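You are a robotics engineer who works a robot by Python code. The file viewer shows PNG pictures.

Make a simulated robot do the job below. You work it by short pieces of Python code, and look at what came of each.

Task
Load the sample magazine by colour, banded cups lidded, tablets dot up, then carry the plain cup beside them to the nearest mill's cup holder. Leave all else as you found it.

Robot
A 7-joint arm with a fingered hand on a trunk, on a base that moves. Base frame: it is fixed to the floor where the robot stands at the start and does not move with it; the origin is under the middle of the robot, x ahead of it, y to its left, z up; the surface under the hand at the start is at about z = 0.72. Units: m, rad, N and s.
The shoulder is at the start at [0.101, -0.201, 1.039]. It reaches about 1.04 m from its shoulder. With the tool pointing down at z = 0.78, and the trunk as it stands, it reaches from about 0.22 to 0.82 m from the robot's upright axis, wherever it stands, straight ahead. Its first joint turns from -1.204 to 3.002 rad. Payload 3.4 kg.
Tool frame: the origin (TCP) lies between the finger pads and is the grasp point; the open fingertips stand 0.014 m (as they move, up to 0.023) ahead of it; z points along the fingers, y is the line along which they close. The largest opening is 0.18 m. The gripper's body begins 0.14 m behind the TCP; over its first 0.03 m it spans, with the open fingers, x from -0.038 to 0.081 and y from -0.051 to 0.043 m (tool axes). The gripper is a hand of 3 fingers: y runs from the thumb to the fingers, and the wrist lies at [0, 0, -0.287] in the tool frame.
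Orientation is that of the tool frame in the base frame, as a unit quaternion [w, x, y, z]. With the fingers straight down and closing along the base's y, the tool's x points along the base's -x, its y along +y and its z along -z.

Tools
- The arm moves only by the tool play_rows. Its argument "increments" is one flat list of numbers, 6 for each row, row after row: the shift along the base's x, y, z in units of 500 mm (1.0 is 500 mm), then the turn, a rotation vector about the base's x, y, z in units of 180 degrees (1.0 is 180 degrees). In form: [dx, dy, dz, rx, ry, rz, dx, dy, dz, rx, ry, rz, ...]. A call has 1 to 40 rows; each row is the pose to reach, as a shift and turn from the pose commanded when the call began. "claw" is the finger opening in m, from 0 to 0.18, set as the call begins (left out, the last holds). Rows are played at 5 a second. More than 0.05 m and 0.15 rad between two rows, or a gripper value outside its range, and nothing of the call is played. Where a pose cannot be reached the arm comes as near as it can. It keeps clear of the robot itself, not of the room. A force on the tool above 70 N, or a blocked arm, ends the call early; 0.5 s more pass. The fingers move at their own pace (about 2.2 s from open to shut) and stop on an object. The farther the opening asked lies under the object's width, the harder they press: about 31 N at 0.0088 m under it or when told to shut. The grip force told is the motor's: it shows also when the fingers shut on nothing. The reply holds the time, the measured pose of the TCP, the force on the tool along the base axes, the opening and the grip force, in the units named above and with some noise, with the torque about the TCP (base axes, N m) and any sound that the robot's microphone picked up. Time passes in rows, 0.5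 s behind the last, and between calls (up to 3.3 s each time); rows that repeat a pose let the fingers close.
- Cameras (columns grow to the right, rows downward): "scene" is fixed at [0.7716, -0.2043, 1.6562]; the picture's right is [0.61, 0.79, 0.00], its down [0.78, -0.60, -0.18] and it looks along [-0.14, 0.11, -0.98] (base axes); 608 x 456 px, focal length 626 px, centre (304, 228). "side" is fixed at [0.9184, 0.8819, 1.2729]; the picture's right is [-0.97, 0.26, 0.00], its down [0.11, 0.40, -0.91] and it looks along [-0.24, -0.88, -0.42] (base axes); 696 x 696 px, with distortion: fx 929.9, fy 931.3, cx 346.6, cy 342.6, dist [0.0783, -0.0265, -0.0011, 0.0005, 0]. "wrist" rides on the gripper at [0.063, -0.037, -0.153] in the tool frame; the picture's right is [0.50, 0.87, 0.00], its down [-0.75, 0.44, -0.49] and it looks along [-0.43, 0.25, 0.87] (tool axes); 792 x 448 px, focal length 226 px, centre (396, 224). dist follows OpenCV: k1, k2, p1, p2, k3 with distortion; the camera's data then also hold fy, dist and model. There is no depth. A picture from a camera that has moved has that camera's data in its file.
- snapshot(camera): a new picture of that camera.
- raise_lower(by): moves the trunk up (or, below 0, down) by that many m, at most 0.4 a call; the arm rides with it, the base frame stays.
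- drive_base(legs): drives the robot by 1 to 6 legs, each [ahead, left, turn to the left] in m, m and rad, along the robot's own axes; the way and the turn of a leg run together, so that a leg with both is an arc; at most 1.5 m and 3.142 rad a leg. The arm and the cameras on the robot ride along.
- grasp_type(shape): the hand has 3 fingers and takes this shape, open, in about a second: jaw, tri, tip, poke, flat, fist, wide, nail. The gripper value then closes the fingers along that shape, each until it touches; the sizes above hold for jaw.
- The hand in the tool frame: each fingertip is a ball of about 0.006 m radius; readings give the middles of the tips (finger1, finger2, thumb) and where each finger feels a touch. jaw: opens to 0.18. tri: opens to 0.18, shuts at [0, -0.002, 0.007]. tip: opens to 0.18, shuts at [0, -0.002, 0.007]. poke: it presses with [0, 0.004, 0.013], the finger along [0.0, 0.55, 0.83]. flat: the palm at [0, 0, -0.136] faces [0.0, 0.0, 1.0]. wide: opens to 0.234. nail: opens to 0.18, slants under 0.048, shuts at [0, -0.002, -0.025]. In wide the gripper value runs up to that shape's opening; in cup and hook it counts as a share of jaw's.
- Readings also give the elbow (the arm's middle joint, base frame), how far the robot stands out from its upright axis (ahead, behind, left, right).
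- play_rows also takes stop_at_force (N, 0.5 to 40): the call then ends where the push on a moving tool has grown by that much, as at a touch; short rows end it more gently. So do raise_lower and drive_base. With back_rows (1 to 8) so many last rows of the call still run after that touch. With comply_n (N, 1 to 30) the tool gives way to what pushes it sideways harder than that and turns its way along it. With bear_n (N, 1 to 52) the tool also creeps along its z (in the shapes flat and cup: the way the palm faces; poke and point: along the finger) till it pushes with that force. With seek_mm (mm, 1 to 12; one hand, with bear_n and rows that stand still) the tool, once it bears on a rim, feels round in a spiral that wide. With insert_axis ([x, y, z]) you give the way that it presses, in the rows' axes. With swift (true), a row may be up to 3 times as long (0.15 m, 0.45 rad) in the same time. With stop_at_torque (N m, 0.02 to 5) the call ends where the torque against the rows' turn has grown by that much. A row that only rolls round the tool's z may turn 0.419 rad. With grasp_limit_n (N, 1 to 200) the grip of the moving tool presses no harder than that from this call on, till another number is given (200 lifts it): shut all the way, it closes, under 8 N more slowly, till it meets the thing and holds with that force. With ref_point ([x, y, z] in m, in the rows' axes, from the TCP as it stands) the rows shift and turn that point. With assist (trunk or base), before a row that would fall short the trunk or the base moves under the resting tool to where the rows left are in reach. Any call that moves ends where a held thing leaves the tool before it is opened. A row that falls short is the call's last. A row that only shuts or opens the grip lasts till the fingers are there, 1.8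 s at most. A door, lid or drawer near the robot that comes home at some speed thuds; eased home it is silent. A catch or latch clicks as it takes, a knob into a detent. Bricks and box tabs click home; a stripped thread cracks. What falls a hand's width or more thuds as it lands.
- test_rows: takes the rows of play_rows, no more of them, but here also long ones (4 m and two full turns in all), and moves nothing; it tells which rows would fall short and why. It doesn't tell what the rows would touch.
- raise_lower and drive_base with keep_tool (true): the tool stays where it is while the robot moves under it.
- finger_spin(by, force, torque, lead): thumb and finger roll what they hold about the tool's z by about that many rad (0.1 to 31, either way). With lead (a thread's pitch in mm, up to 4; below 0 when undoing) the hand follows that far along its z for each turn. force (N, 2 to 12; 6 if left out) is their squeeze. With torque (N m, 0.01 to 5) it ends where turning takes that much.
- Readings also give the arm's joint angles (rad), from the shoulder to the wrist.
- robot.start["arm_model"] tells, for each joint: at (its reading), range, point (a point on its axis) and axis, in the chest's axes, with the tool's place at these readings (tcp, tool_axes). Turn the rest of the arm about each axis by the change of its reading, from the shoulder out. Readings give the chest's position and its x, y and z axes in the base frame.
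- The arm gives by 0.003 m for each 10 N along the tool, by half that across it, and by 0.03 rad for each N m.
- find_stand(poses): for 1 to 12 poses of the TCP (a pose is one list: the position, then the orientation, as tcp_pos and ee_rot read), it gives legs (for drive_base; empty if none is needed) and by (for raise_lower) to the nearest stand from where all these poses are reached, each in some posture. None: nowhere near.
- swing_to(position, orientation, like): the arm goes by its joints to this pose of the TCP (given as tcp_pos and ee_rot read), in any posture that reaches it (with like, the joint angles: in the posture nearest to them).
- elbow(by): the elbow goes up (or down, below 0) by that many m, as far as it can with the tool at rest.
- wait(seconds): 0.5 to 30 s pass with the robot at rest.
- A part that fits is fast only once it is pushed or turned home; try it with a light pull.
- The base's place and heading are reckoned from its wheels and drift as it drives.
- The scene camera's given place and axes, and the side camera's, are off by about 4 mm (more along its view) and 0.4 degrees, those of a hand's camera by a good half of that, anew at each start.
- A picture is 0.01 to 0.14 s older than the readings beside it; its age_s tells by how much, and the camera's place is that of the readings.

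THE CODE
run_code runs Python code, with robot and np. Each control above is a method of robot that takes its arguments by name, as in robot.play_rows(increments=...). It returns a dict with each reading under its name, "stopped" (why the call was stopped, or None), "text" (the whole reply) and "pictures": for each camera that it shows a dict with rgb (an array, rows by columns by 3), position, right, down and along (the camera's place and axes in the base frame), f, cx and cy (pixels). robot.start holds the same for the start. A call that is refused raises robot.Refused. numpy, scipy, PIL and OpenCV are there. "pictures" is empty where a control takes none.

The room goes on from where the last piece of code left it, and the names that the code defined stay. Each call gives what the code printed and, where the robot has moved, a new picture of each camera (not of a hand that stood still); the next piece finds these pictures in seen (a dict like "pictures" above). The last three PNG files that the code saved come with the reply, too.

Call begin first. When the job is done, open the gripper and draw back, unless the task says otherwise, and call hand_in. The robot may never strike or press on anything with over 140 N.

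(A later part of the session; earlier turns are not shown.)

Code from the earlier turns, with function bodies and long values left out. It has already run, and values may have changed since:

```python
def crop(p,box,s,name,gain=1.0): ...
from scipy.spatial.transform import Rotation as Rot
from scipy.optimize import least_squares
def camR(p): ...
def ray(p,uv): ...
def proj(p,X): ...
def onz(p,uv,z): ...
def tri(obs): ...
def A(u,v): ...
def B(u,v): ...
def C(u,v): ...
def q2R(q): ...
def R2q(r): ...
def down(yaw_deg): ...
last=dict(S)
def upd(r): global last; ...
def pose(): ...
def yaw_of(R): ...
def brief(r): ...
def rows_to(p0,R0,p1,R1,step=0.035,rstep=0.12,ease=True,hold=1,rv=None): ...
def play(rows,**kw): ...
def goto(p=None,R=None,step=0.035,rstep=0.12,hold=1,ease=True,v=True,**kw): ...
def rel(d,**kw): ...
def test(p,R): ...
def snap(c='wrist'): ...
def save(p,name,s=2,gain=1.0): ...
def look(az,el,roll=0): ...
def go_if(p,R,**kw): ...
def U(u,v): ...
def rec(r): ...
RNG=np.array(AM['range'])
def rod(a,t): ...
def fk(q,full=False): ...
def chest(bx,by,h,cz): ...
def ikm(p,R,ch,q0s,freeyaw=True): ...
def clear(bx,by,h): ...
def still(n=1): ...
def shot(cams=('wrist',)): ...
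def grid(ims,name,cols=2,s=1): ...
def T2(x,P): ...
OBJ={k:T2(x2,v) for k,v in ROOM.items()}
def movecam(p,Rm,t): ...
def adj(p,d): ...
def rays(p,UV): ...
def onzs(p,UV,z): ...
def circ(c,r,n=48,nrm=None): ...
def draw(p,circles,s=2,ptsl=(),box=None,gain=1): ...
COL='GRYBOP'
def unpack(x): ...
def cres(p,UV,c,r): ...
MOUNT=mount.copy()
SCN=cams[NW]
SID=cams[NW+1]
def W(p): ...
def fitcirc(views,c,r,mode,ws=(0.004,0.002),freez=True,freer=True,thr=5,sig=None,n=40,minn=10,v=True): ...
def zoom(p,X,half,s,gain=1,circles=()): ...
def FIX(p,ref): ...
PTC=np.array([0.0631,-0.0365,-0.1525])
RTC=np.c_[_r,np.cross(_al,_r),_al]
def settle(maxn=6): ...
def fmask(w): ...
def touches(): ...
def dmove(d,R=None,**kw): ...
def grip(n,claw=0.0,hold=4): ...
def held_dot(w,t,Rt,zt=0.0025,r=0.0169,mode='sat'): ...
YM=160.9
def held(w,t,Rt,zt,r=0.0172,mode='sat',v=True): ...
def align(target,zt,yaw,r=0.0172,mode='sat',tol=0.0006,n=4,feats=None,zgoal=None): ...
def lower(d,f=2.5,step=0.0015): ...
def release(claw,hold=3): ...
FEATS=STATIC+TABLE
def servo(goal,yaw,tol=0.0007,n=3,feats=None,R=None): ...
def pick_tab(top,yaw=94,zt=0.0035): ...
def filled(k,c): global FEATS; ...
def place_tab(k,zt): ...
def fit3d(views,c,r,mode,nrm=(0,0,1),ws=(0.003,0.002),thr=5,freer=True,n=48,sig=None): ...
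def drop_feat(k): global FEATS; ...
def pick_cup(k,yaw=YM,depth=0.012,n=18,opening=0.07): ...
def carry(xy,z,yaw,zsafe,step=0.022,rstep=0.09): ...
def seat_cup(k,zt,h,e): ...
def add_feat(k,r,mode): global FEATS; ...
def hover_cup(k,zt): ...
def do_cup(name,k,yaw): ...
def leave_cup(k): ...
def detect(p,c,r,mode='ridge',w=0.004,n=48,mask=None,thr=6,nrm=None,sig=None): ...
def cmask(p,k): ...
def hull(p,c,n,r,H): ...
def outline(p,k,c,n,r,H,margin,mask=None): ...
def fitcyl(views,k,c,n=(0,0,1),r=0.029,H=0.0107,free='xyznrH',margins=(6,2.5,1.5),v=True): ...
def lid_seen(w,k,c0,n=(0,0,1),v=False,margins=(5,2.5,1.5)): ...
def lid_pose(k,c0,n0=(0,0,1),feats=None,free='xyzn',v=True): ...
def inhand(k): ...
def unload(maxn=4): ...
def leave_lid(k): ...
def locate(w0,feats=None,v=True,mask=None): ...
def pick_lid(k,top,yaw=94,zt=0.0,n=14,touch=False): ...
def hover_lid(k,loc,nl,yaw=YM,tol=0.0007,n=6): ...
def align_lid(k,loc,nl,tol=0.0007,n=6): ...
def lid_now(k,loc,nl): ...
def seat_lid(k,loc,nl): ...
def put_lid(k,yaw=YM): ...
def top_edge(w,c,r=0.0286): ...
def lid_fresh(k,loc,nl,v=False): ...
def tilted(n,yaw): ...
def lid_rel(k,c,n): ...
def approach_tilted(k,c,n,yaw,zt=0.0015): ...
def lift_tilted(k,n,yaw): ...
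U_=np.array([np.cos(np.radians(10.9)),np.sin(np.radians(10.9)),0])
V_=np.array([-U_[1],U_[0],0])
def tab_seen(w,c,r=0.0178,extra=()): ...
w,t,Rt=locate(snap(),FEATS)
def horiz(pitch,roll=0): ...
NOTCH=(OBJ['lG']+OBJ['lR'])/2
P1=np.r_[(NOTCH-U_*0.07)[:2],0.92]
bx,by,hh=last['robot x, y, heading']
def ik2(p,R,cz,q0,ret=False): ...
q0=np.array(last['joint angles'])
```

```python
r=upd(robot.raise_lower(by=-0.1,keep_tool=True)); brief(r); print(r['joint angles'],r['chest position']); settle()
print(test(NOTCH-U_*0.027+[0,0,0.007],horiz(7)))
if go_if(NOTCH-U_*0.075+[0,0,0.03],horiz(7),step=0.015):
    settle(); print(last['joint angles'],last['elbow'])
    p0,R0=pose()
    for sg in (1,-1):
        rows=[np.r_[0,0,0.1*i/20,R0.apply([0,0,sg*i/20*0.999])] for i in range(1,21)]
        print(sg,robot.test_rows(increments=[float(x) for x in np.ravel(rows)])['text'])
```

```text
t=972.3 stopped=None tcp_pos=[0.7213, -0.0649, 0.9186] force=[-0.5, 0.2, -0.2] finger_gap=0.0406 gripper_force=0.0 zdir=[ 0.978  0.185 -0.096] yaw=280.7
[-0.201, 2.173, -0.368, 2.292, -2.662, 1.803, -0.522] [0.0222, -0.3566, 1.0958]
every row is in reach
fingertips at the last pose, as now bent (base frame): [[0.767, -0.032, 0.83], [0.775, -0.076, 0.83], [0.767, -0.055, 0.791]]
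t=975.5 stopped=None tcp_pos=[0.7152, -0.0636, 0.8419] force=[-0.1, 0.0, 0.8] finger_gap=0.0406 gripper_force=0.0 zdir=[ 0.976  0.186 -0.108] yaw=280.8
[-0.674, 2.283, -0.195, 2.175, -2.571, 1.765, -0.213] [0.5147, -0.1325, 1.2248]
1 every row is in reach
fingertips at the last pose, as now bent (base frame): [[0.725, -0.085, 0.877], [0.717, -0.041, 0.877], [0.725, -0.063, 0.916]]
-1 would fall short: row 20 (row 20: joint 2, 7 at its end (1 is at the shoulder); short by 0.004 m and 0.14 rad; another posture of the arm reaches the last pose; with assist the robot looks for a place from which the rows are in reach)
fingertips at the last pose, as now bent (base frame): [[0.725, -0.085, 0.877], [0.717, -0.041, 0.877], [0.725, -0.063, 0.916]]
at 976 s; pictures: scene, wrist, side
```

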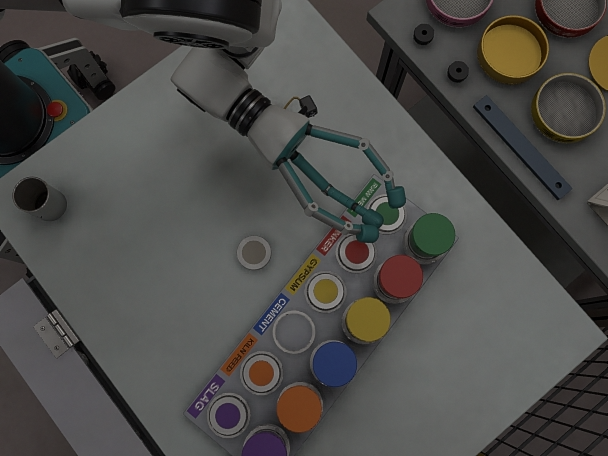

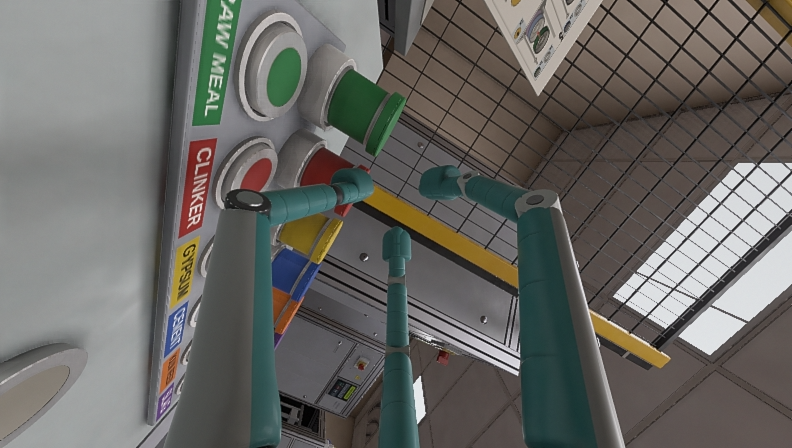

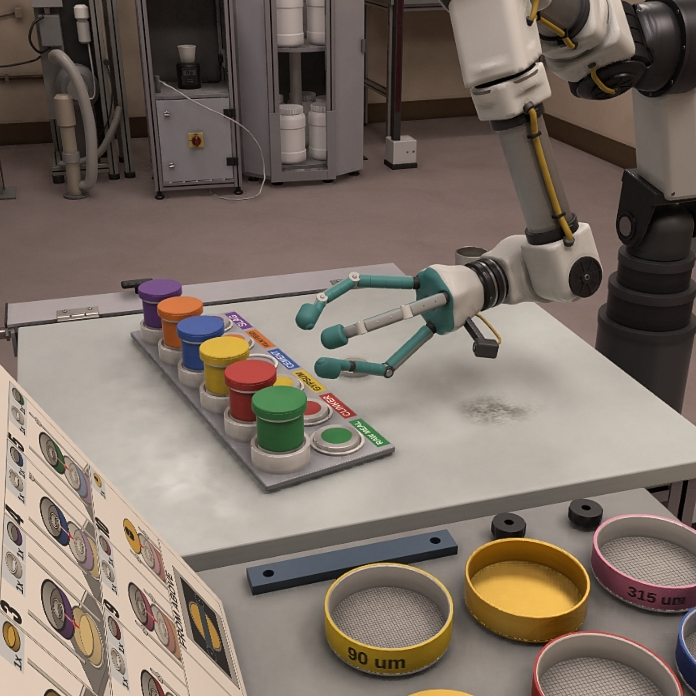

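```python
go_if([0.70,-0.08,0.89],horiz(20),step=0.015,rstep=0.08,v=False)
go_if([0.66,-0.13,0.88],horiz(55,50),step=0.02,rstep=0.1,v=False)
go_if([0.63,-0.2,0.86],down(YM),step=0.02,rstep=0.1,claw=0.066); print(last['joint angles'])
def pick_flat(c,seer,yaw=YM,n=12):
    carry(c,0.762,yaw,min(0.85,last['tcp_pos'][2])); release(0.066,2)
    for hgt in (0.749,0.740):
        w,t,Rt=locate(snap(),FEATS,v=False); c=seer(w,c); g=c-Rt.apply([0,0.001,0])
        dmove([g[0]-t[0],g[1]-t[1],hgt-t[2]],down(yaw),step=0.005,hold=2,v=False); settle()
    lower(0.009,f=2,step=0.001)
    w,t,Rt=locate(snap(),FEATS,v=False); c=seer(w,c); print('  in tool',np.round(Rt.inv().apply(c-t)*1e3,1))
    grip(n); zt=t[2]-c[2]
    dmove([0,0,0.01],step=0.002,v=False); settle(); brief(last); print(last['fingertips'])
    w,t,Rt=locate(snap(),FEATS,v=False)
    grid([zoom(w,t,60,6),zoom(FIX(snap('side'),SID),t,36,10)],'a.png')
    return zt
zt=pick_flat(OBJ['bluetab'],tab_seen); print(zt)
```

```text
t=984.5 stopped=None tcp_pos=[0.6303, -0.1999, 0.8607] force=[0.0, -0.2, 1.1] finger_gap=0.066 gripper_force=0.0 zdir=[-0.002  0.002 -1.   ] yaw=160.9
[0.89, 2.403, -1.248, 1.913, -1.059, 1.091, -0.175]
t=989.4 stopped=None tcp_pos=[0.6282, -0.2137, 0.7655] force=[0.2, -0.5, -1.2] mean force=[-0.08, -0.02, -0.02] finger_gap=0.066 gripper_force=0.1 zdir=[-0.001 -0.004 -1.   ] yaw=161.1
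t=989.8 stopped=None tcp_pos=[0.6283, -0.2137, 0.7655] force=[0.0, -0.3, 0.9] mean force=[0.02, -0.05, -0.09] finger_gap=0.066 gripper_force=0.0 zdir=[-0.001 -0.004 -1.   ] yaw=161.1
[ 0.6283 -0.2146  0.7328] 0.0179 42 0.06
[ 0.6289 -0.2149  0.7328] 0.0178 42 0.09
lower: stopped in row 10: the force on the tool changed by as much 
t=997.0 stopped=None tcp_pos=[0.6297, -0.2129, 0.7359] force=[1.0, 0.0, 3.3] mean force=[0.03, 0.05, 3.29] finger_gap=0.0656 gripper_force=0.1 zdir=[ 0.005  0.003 -1.   ] yaw=160.7 | touch: [None, [-0.0341, 0.0199, 0.0153], None]
[ 0.6284 -0.2157  0.7328] 0.018 42 0.09
  in tool [-0.5  1.9  2.9]
t=998.8 stopped=None tcp_pos=[0.6296, -0.2132, 0.7353] force=[1.0, 0.2, 1.2] mean force=[-0.17, -0.23, 2.71] finger_gap=0.0476 gripper_force=11.5 zdir=[ 0.004  0.001 -1.   ] yaw=160.8 | touch: [[0.0227, 0.0133, 0.0068], [-0.0245, 0.0137, 0.0082], [-0.0007, -0.0238, 0.0064]]
   tips [[0.0257, 0.014, 0.0067], [-0.026, 0.0163, 0.0072], [0.0, -0.0278, 0.0055]]
t=1001.8 stopped=None tcp_pos=[0.6294, -0.2149, 0.7445] force=[0.5, -0.2, -0.6] mean force=[-0.11, -0.05, -0.72] finger_gap=0.0476 gripper_force=12.3 zdir=[ 0.007  0.003 -1.   ] yaw=160.8 | touch: [[0.0219, 0.0138, 0.0064], [-0.0222, 0.0134, 0.0078], [-0.0016, -0.0241, 0.006]]
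[[0.0257, 0.014, 0.0067], [-0.026, 0.0163, 0.0072], [0.0, -0.0278, 0.0055]]
0.002910776629850731
at 1002 s; pictures: scene, wrist, side, a.png
```

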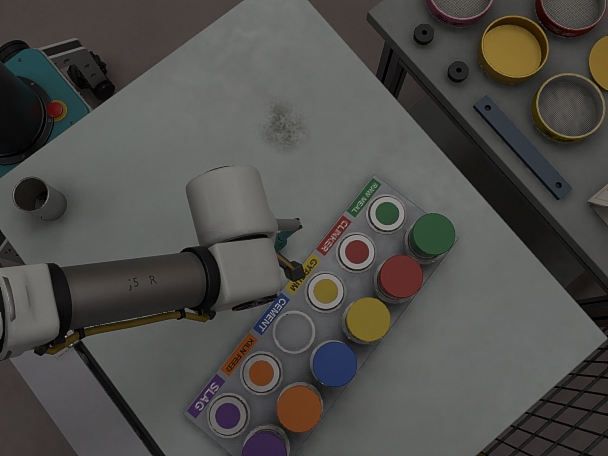

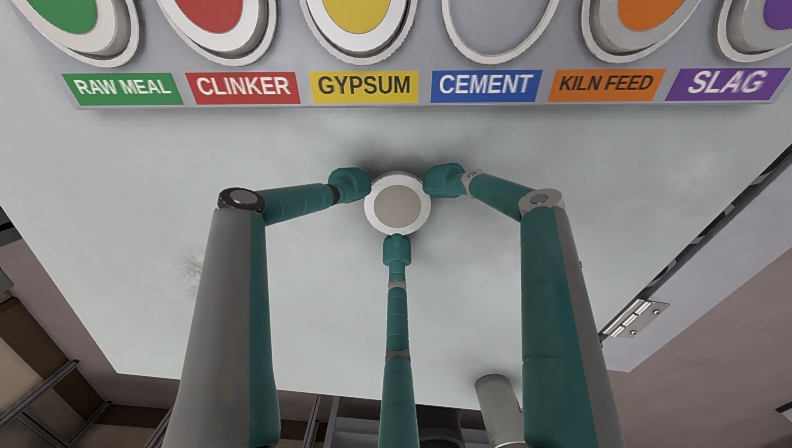

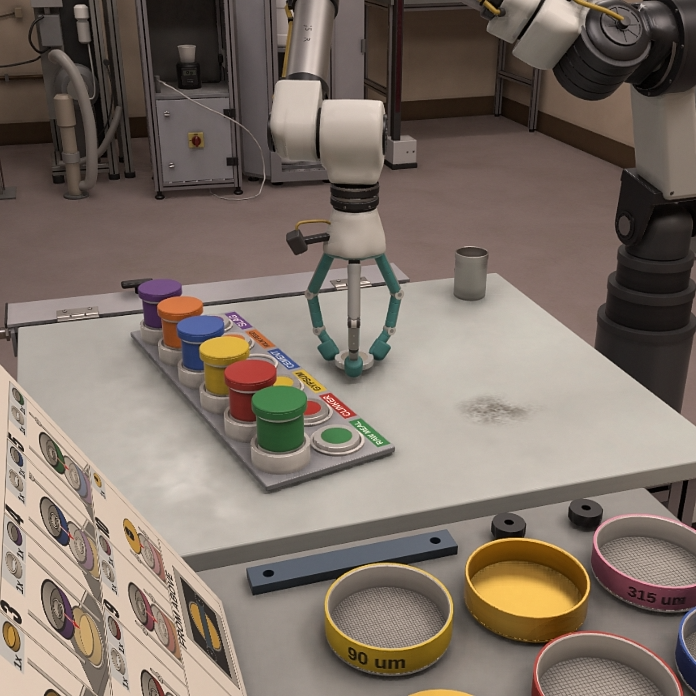

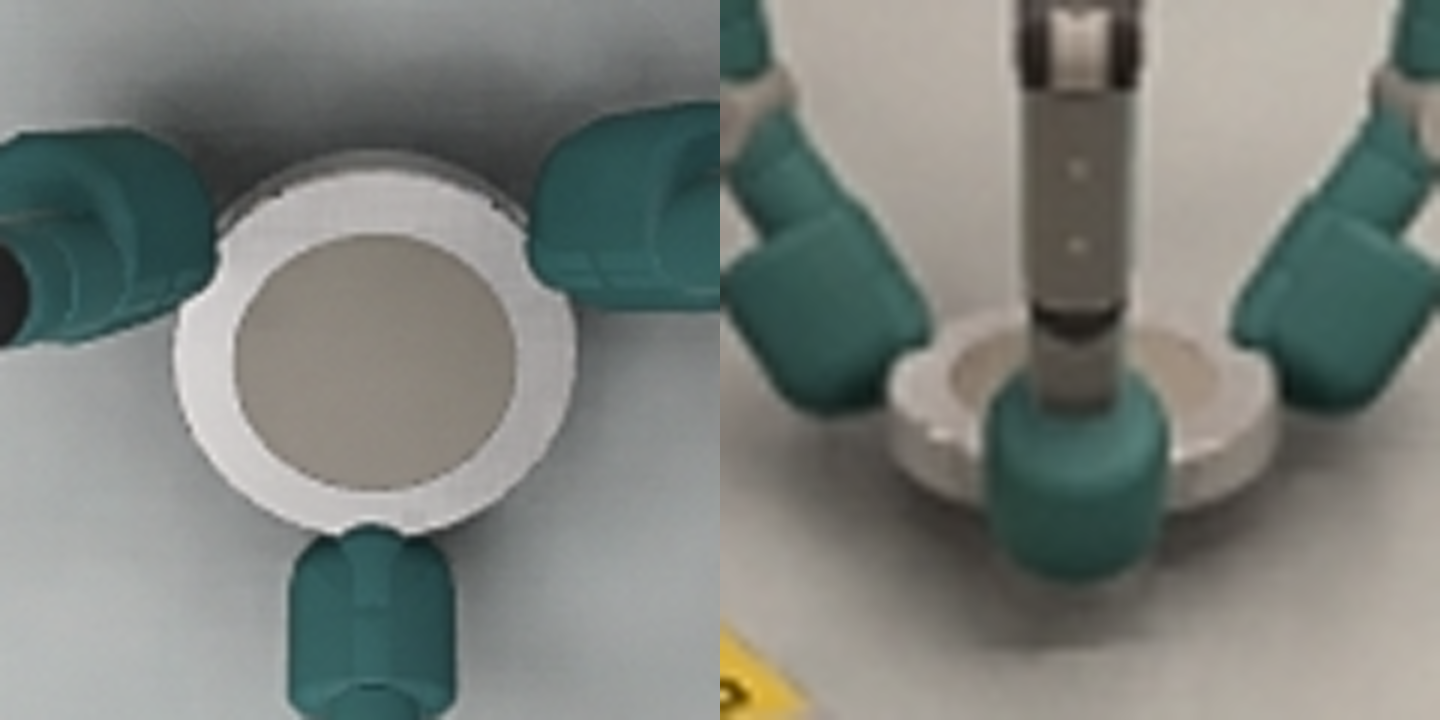

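```python
def tabrel(w0):
    p=adj(w0,MOUNT); Rt=camR(w0).T@RTC.T; t=w0['position']-Rt@PTC
    c0=t+Rt@[0,0.0015,0.003]
    res=fitcirc([(p,None)],c0,0.0179,'any',ws=(0.003,0.0015),freez=False,v=False)
    return np.round(Rt.T@(res[0]-t)*1e3,2),round(res[1]*1e3,2)
for i in range(5):
    print(last['t'],tabrel(snap()),last['finger_gap'],last.get('touch')); upd(robot.wait(seconds=2.5))
w,t,Rt=locate(snap(),FEATS,v=False)
grid([zoom(w,t,60,6),zoom(FIX(snap('side'),SID),t,36,10)],'a.png')
```

```text
1001.8 (array([-1.07,  2.19,  2.99]), np.float64(18.04)) 0.0476 [[0.0219, 0.0138, 0.0064], [-0.0222, 0.0134, 0.0078], [-0.0016, -0.0241, 0.006]]
1004.3 (array([-0.96,  2.21,  2.99]), np.float64(18.05)) 0.0475 [[0.0221, 0.0133, 0.0071], [-0.0238, 0.0137, 0.0071], [-0.0015, -0.0241, 0.0064]]
1006.8 (array([-1.04,  2.09,  2.99]), np.float64(18.01)) 0.0475 [[0.0222, 0.0131, 0.0078], [-0.0233, 0.0138, 0.0071], [-0.001, -0.0246, 0.0062]]
1009.3 (array([-1.06,  2.09,  2.99]), np.float64(18.01)) 0.0475 [[0.0222, 0.0128, 0.0068], [-0.0235, 0.0139, 0.0067], [-0.0005, -0.0238, 0.0063]]
1011.8 (array([-1.06,  2.1 ,  2.99]), np.float64(18.02)) 0.0475 [[0.0216, 0.0127, 0.0068], [-0.0224, 0.0141, 0.0068], [-0.0015, -0.024, 0.0066]]
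at 1014 s; pictures: scene, wrist, side, a.png
```

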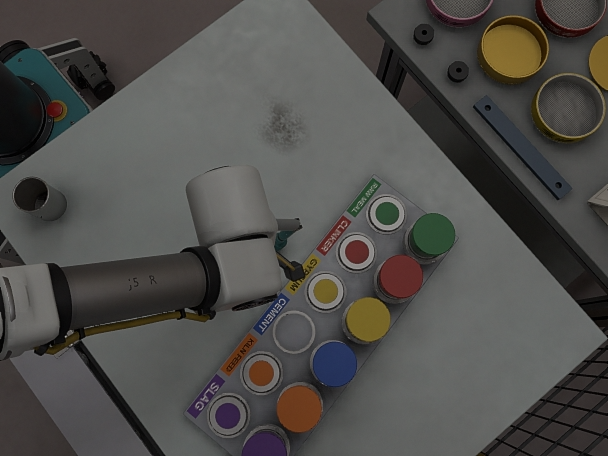

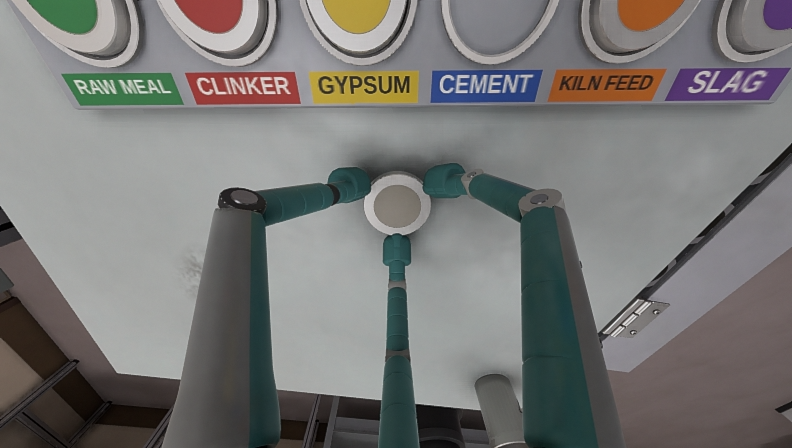

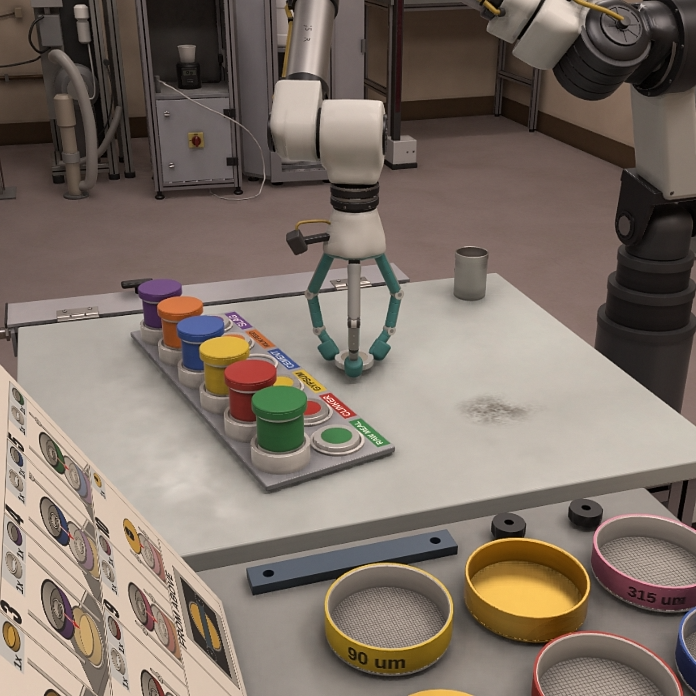

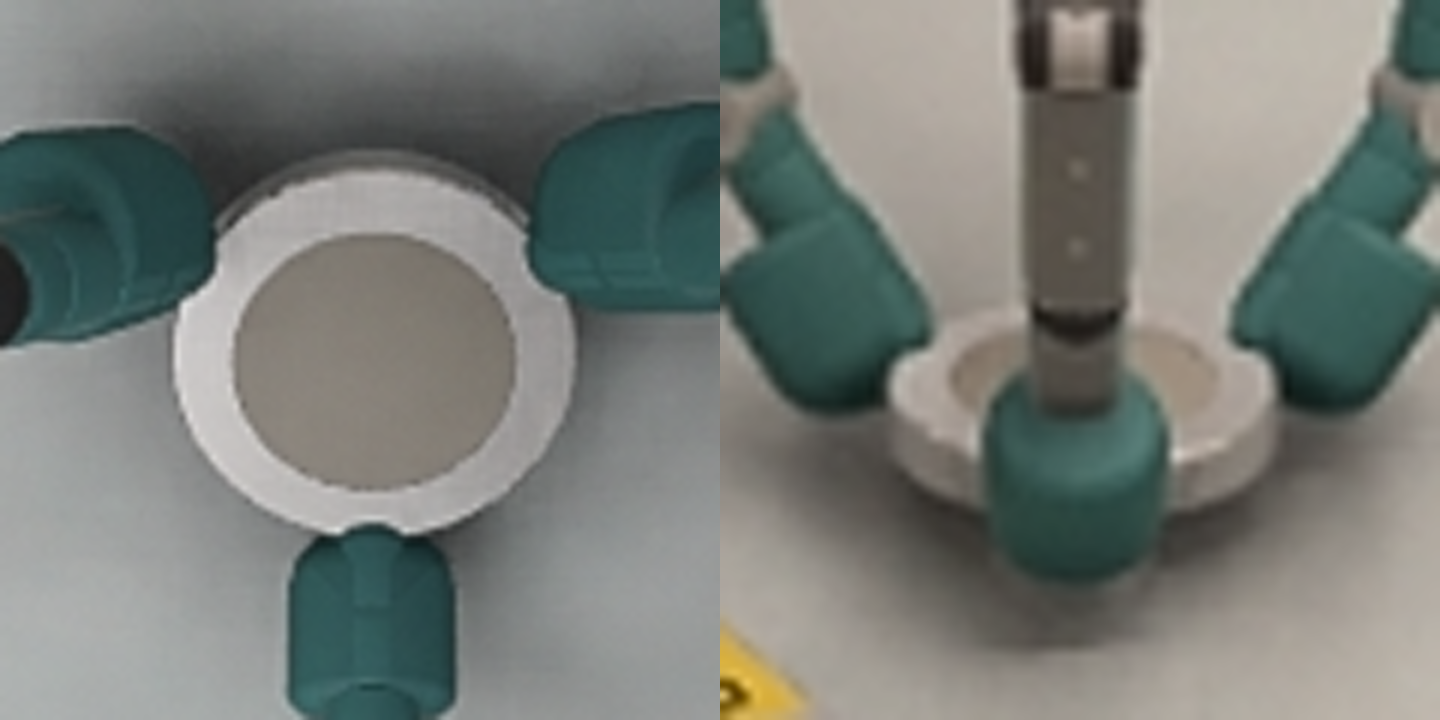

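```python
import inspect
print(brief(last) if False else '')
print({k:v for k,v in last.items() if k not in('pictures','text')})
```

```text
{'stopped': None, 't': 1014.3, 'tcp_pos': [0.6294, -0.2149, 0.7445], 'ee_rot': [-0.002, 0.986, -0.167, 0.003], 'force': [0.2, 0.0, 0.2], 'mean force': [-0.01, -0.04, -0.66], 'ft_torque': [0.02, 0.03, 0.01], 'finger_gap': 0.0475, 'gripper_force': 11.7, 'shape': 'tip', 'fingertips': [[0.0257, 0.014, 0.0067], [-0.026, 0.0163, 0.0072], [0.0, -0.0278, 0.0055]], 'touch': [[0.0219, 0.0132, 0.0073], [-0.023, 0.014, 0.007], [-0.0012, -0.0238, 0.006]], 'joint angles': [0.901, 2.257, -1.471, 1.922, -1.216, 0.85, -0.099], 'elbow': [0.5341, -0.4835, 1.2604], 'trunk travel left (down, up)': [-0.201, 0.341], 'robot x, y, heading': [0.0163, -0.4166, 1.572], 'stands out': [0.288, 0.291, 0.266, 0.726], 'chest position': [0.0232, -0.3589, 1.0944], 'chest axes': [[-0.0006, 0.9816, -0.1909], [-1.0, 0.0006, 0.0065], [0.0065, 0.1909, 0.9816]]}
at 1014 s; pictures: none, as the robot has not moved
```

```python
w,t,Rt=locate(snap(),FEATS); s_=FIX(snap('side'),SID); sc=FIX(snap('scene'),SCN)
print(t,NOTCH,zt)
save(w,'a.png'); save(s_,'b.png'); save(sc,'c.png')
print({k:np.round(v,4) for k,v in OBJ.items()})
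```

```text
locate 0 corr mm [0. 0. 0.] tool [ 0.6273 -0.2143  0.7438] vs read [-2.1  0.6 -0.7] zdir [ 0.006  0.001 -1.   ]
[ 0.6273 -0.2143  0.7438] [ 0.7888 -0.0506  0.8099] 0.002910776629850731
{'green': array([ 0.5818, -0.2929,  0.7957]), 'blue': array([ 0.4734, -0.2865,  0.7957]), 'red': array([ 0.4521, -0.1425,  0.7957]), 'orange': array([ 0.5052, -0.0527,  0.7957]), 'yellow': array([ 0.36  , -0.0253,  0.7957]), 'plain': array([ 0.3701, -0.4023,  0.796 ]), 'redtab': array([ 0.4974, -0.3624,  0.7328]), 'greentab': array([0.5553, 0.0758, 0.7992]), 'redlid': array([0.4964, 0.0702, 0.7498]), 'pG': array([ 0.7819, -0.0143,  0.7561]), 'pR': array([ 0.7958, -0.0869,  0.7561]), 'pY': array([ 0.8098, -0.1595,  0.7561]), 'pB': array([ 0.8239, -0.2321,  0.7562]), 'pO': array([ 0.8378, -0.3048,  0.7561]), 'tG': array([ 0.7135, -0.0276,  0.738 ]), 'tR': array([ 0.7274, -0.1002,  0.738 ]), 'tY': array([ 0.7414, -0.1728,  0.738 ]), 'tB': array([ 0.7555, -0.2454,  0.738 ]), 'tO': array([ 0.7694, -0.318 ,  0.738 ]), 'tP': array([ 0.7835, -0.3908,  0.738 ]), 'cornerG': array([ 0.6568, -0.0008,  0.7365]), 'cornerG2': array([0.8114, 0.0297, 0.7353]), 'purple': array([0.3489, 0.0532, 0.7957]), 'pP': array([ 0.8517, -0.3772,  0.7562]), 'dR': array([ 0.7279, -0.0997,  0.7435]), 'dG': array([ 0.7142, -0.0274,  0.7435]), 'dO': array([ 0.7695, -0.318 ,  0.7435]), 'dY': array([ 0.7414, -0.1723,  0.7435]), 'dP': array([ 0.7834, -0.3911,  0.7435]), 'bluetab': array([ 0.6278, -0.2149,  0.7328]), 'cO': array([ 0.8374, -0.3051,  0.8067]), 'cP': array([ 0.8522, -0.3771,  0.8065]), 'cG': array([ 0.7817, -0.0142,  0.8068]), 'cR': array([ 0.7958, -0.0872,  0.8065]), 'cY': array([ 0.8094, -0.1594,  0.8068]), 'cB': array([ 0.8246, -0.2319,  0.8065]), 'lO': array([ 0.8375, -0.3048,  0.8098]), 'lP': array([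 0.8525, -0.3775,  0.8099]), 'lB': array([ 0.8245, -0.2321,  0.8098]), 'lR': array([ 0.7957, -0.0871,  0.8097]), 'lY': array([ 0.8101, -0.1588,  0.81  ]), 'lG': array([ 0.782 , -0.0141,  0.8101])}
at 1014 s; pictures: a.png, b.png, c.png
```

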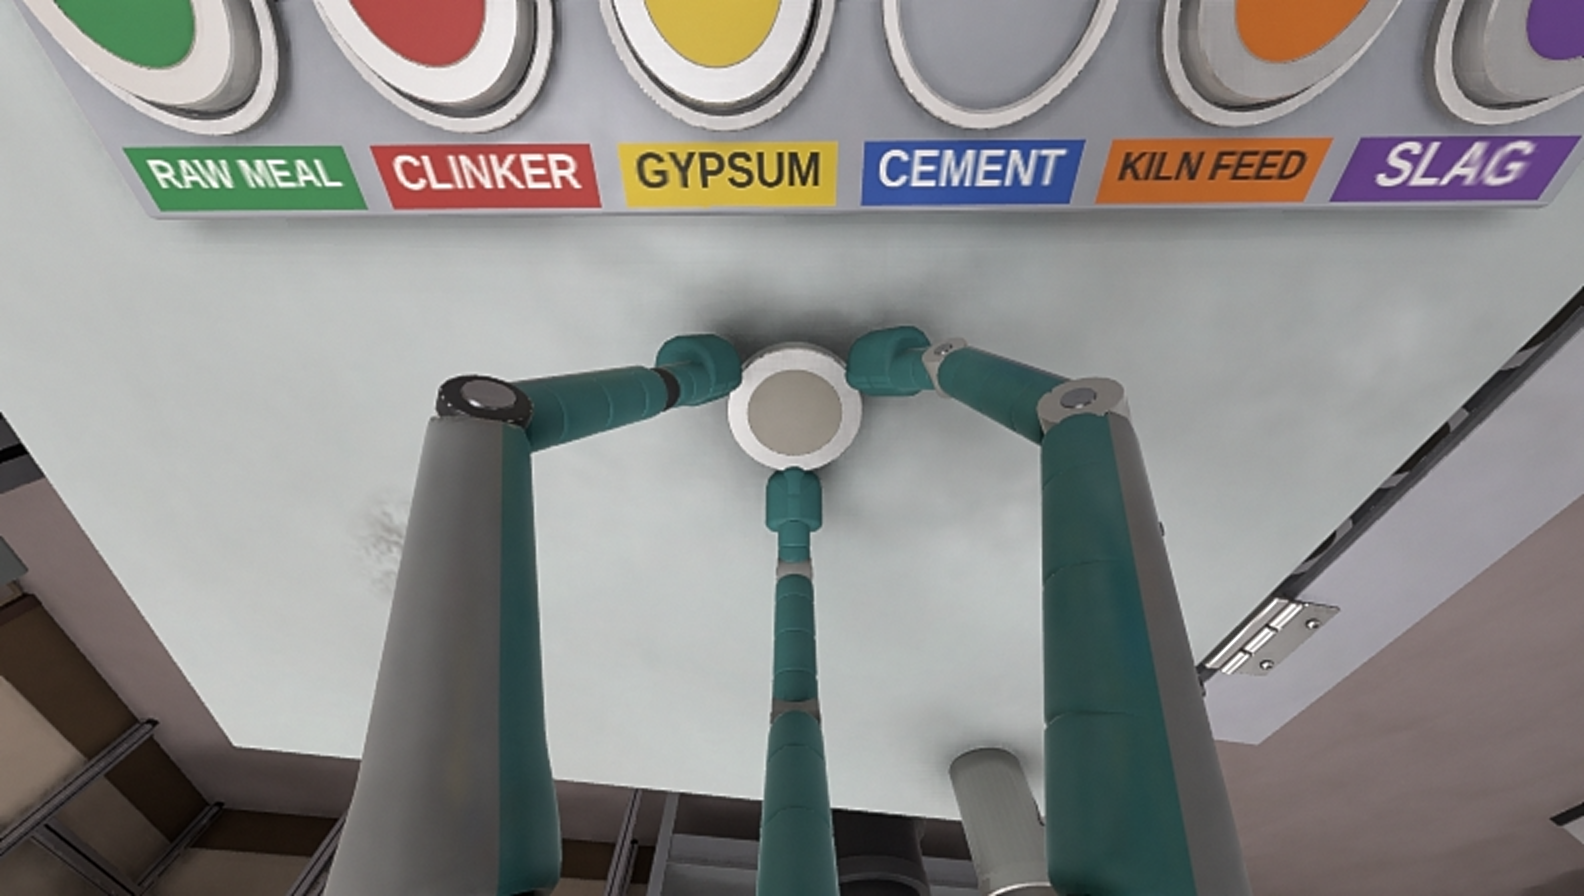

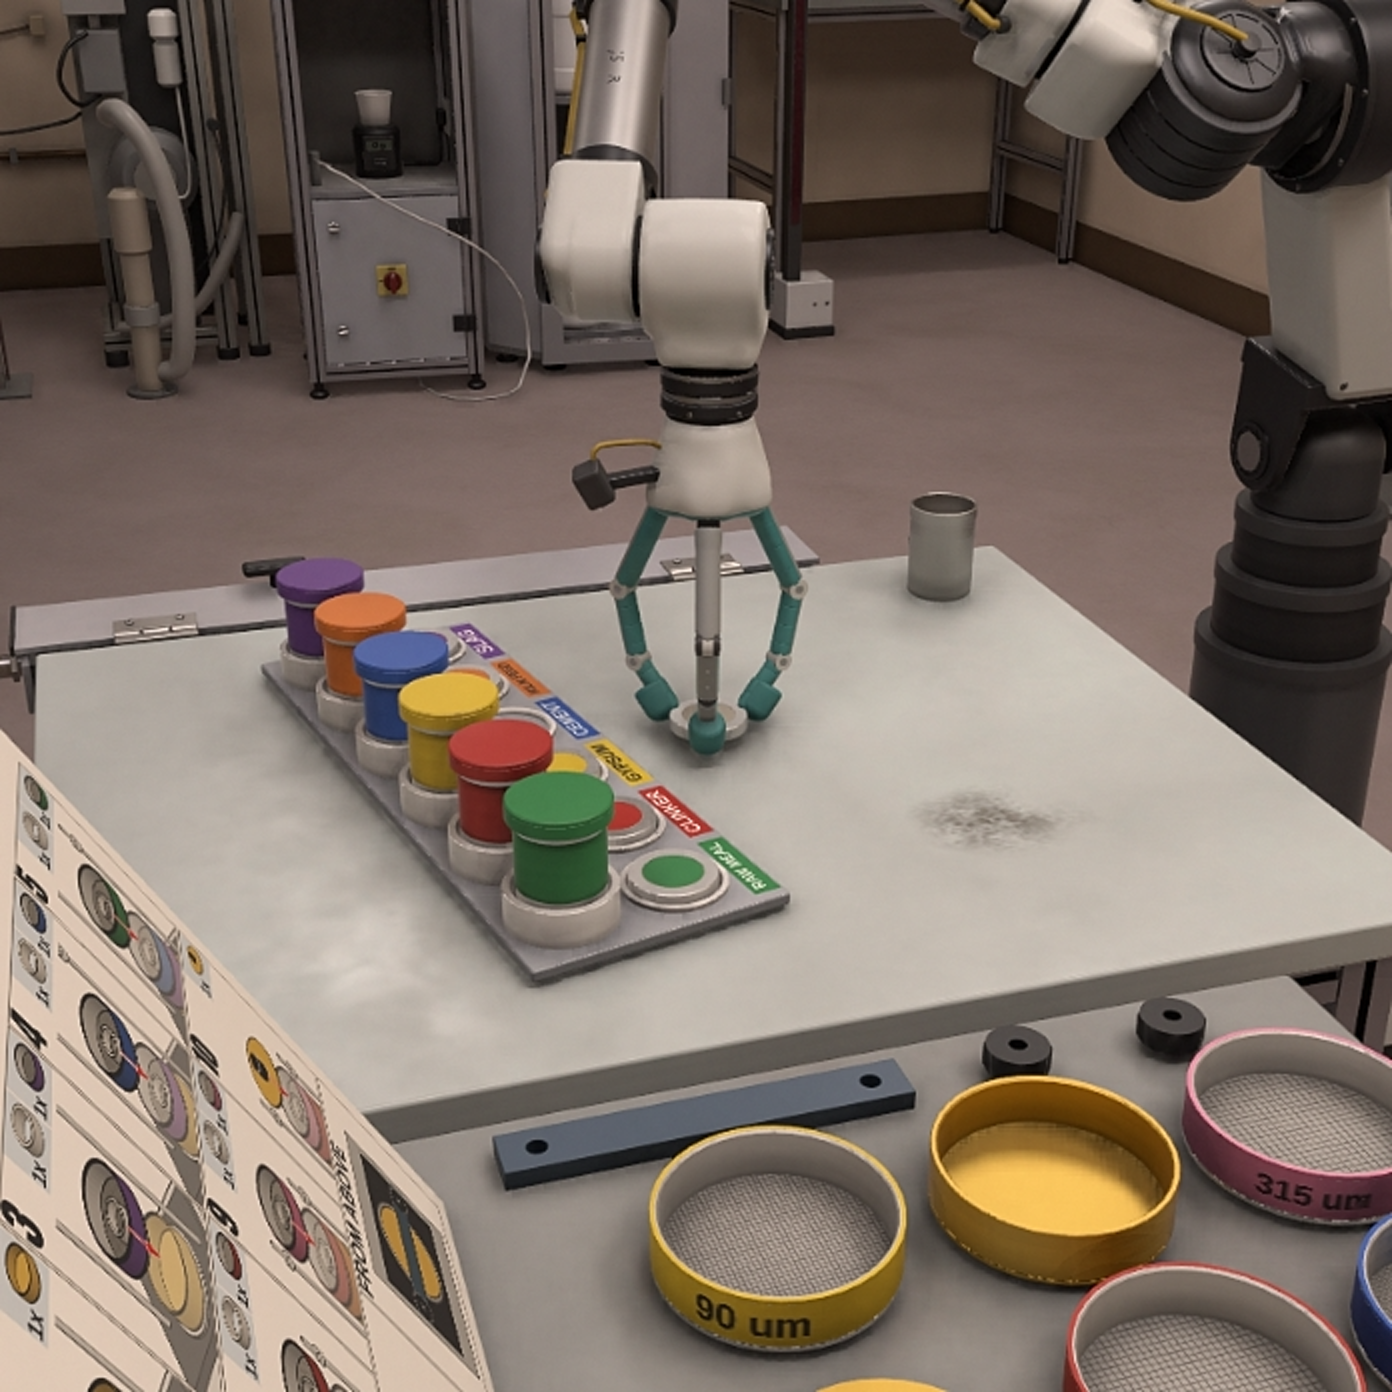

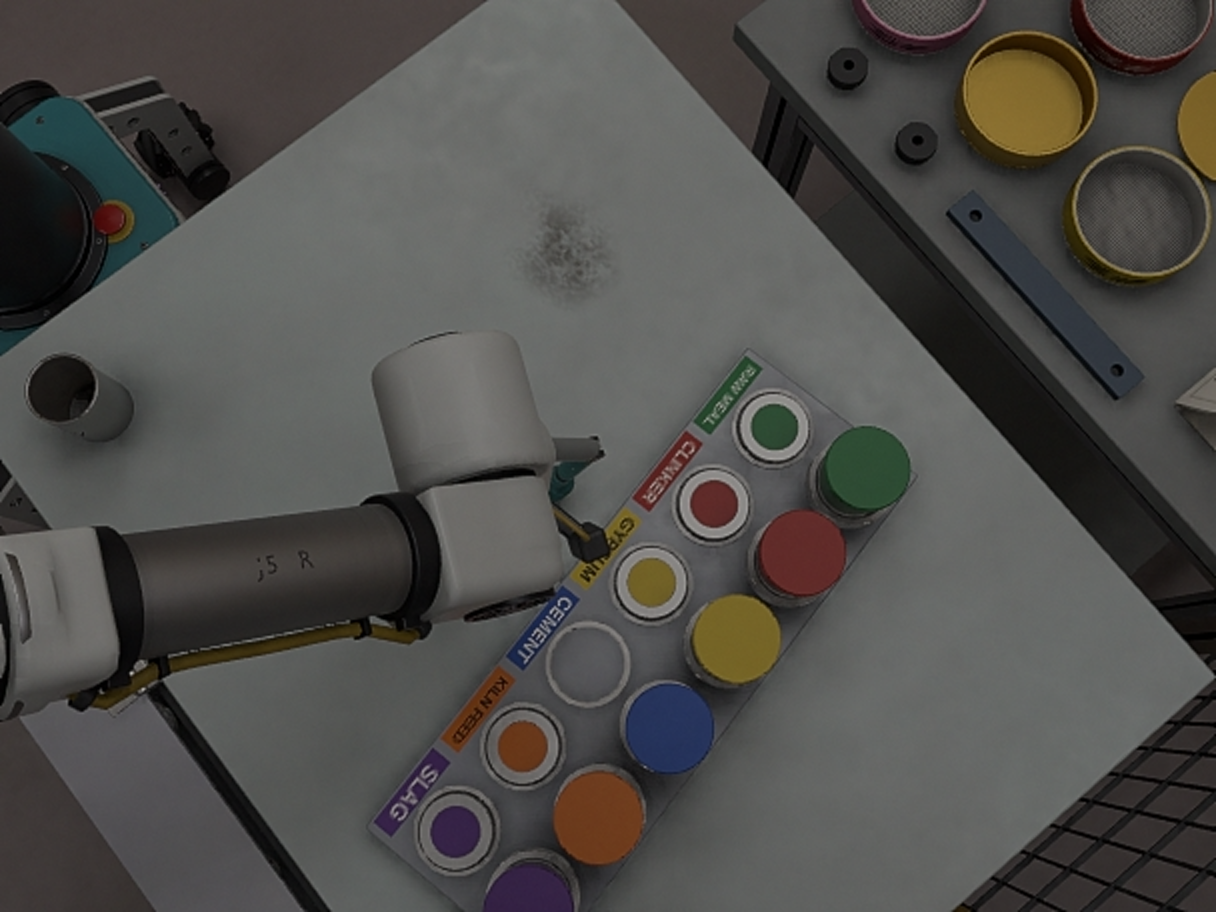

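```python
print(tabrel(snap()))
TN=NOTCH-U_*0.015
p1=TN-U_*0.145; p1[2]=0.752
r=goto(p1,down(YM),step=0.010,v=True); print(last['fingertips'],tabrel(snap()))
p2=TN-U_*0.10; p2[2]=0.833
r=goto(p2,down(YM),step=0.008,v=True); print(last['fingertips'],tabrel(snap()))
if last['finger_gap']>0.046:
    p3=TN.copy(); p3[2]=0.833
    r=goto(p3,down(YM),step=0.009,v=True); settle(); print(last['fingertips'],tabrel(snap()))
w,t,Rt=locate(snap(),FEATS); s_=FIX(snap('side'),SID)
print([f[0] for f in FEATS])
grid([zoom(w,t,120,3),zoom(s_,t,60,6)],'a.png')
```

```text
(array([-1.08,  2.1 ,  2.99]), np.float64(18.01))
t=1017.9 stopped=None tcp_pos=[0.6326, -0.08, 0.7517] force=[0.5, 0.5, 0.1] finger_gap=0.0467 gripper_force=11.8 zdir=[-0.001  0.004 -1.   ] yaw=160.7 | touch: [[0.022, 0.012, 0.007], [-0.0223, 0.0139, 0.0071], [0.0, -0.0252, 0.0068]]
[[0.0257, 0.014, 0.0067], [-0.0267, 0.0154, 0.007], [-0.0006, -0.0282, 0.0073]] (array([-0.63,  1.62,  3.  ]), np.float64(18.1))
t=1021.3 stopped=None tcp_pos=[0.6736, -0.0724, 0.8333] force=[1.1, -0.5, -1.5] finger_gap=0.0465 gripper_force=12.2 zdir=[-0.004  0.003 -1.   ] yaw=161.1 | touch: [[0.0222, 0.0131, 0.0073], [-0.0227, 0.0136, 0.0073], [-0.0004, -0.0251, 0.0071]]
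[[0.0257, 0.014, 0.0067], [-0.0267, 0.0154, 0.007], [-0.0006, -0.0282, 0.0073]] (array([-0.61,  1.64,  3.  ]), np.float64(18.11))
t=1024.9 stopped=None tcp_pos=[0.7758, -0.0525, 0.8313] force=[0.7, 0.2, -1.5] finger_gap=0.0473 gripper_force=12.6 zdir=[-0.003 -0.006 -1.   ] yaw=161.2 | touch: [[0.0222, 0.0128, 0.0067], [-0.0231, 0.0138, 0.0072], [-0.0017, -0.0242, 0.0072]]
[[0.0252, 0.0146, 0.0071], [-0.0263, 0.0166, 0.0066], [-0.0006, -0.0282, 0.0073]] (array([-0.85,  2.15,  3.  ]), np.float64(18.08))
  locate 8 corr mm [-0.8  0.  -0.2] tool [ 0.7743 -0.0525  0.8321] vs read [-1.5  0.   0.7] zdir [-0.003 -0.003 -1.   ]
['tB', 'dR', 'dG', 'dO', 'dY', 'dP', 'lO', 'lP', 'lB', 'lR', 'lY', 'lG', 'plain']
at 1025 s; pictures: scene, wrist, side, a.png
```

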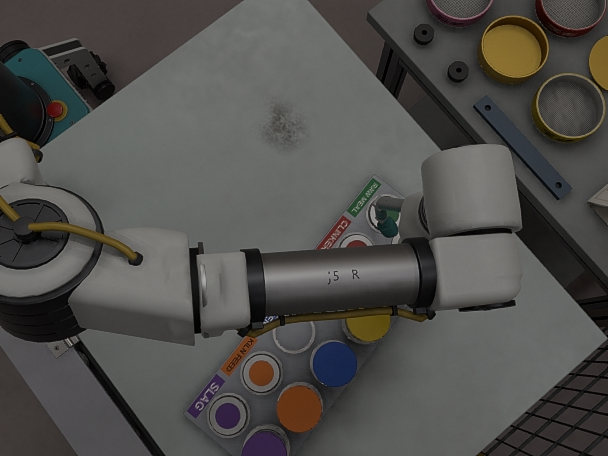

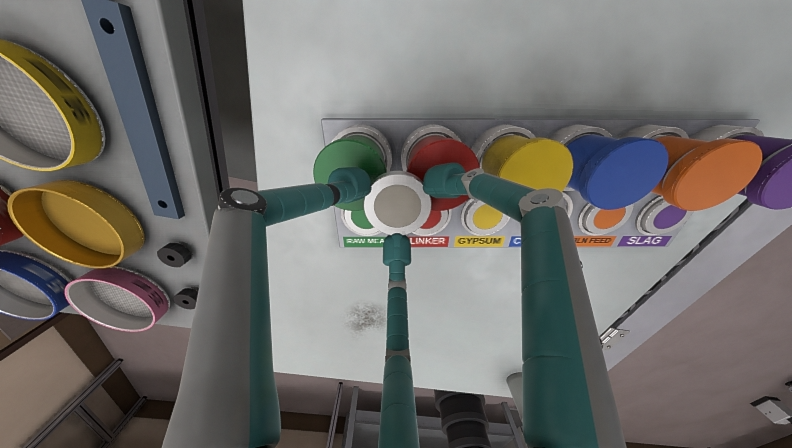

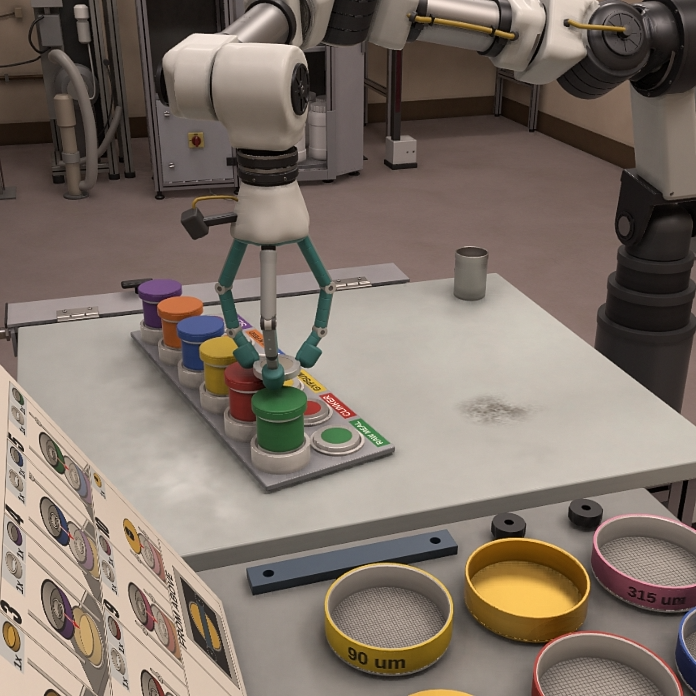

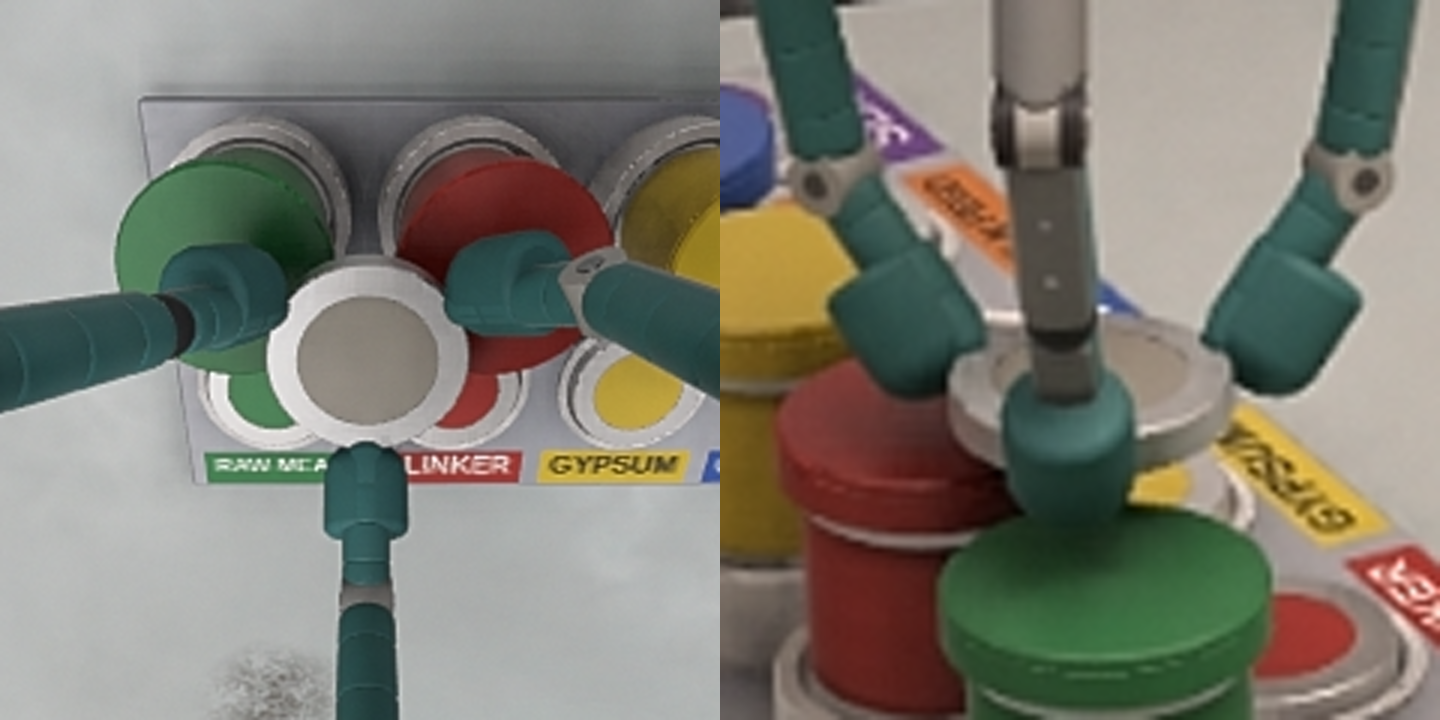

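```python
def tabpos(w,t,Rt,zt=0.003):
    return held(w,t,Rt,zt,0.0179,'any')
h=tabpos(w,t,Rt); print(h-TN)
e=TN-h; e[2]=0
dmove(e+[0,0,-0.006],down(YM),step=0.003,hold=2); settle()
w,t,Rt=locate(snap(),FEATS); h=tabpos(w,t,Rt); print(h-TN)
lower(t[2]-0.8210+0.002,f=1.5,step=0.001)
w,t,Rt=locate(snap(),FEATS); h=tabpos(w,t,Rt); print(h-TN, (h-NOTCH)@U_, (h-NOTCH)@V_)
s_=FIX(snap('side'),SID)
grid([zoom(w,t,120,3),zoom(s_,t,60,6)],'a.png')
```

```text
held at [ 0.7728 -0.0543  0.8291] r 0.0181 in tool [-0.9  2.2  3. ]
[-0.0013 -0.0008  0.0193]
t=1026.9 stopped=None tcp_pos=[0.7771, -0.0532, 0.8265] force=[0.3, 0.6, -1.5] mean force=[-0.36, 0.29, -1.02] finger_gap=0.0473 gripper_force=11.9 zdir=[ 0.002 -0.    -1.   ] yaw=160.7 | touch: [[0.0222, 0.0124, 0.007], [-0.0231, 0.0139, 0.007], [-0.0004, -0.0237, 0.0072]]
  locate 10 corr mm [-0.4  1.4  0.6] tool [ 0.7757 -0.0523  0.8268] vs read [-1.3  1.   0.2] zdir [ 0.001 -0.001 -1.   ]
  held at [ 0.7742 -0.054   0.8238] r 0.018 in tool [-0.9  2.1  3. ]
[ 0.0001 -0.0006  0.0139]
lower: stopped in row 9: the force on the tool changed by as much a
t=1030.2 stopped=None tcp_pos=[0.7771, -0.0528, 0.8203] force=[0.8, -0.2, -0.4] mean force=[-0.05, 0.24, -0.26] finger_gap=0.0472 gripper_force=12.4 zdir=[ 0.002 -0.    -1.   ] yaw=160.7 | touch: [[0.0218, 0.0136, 0.0071], [-0.0236, 0.0142, 0.0068], [0.0004, -0.0249, 0.0064]]
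  locate 10 corr mm [-1.6  0.6  0.7] tool [ 0.7761 -0.0523  0.8206] vs read [-1.   0.5  0.3] zdir [-0.    -0.001 -1.   ]
  held at [ 0.7746 -0.0539  0.8176] r 0.018 in tool [-0.9  1.9  3. ]
[ 0.0005 -0.0004  0.0077] -0.014545817458539147 -0.0005415074145716227
at 1030 s; pictures: scene, wrist, side, a.png
```

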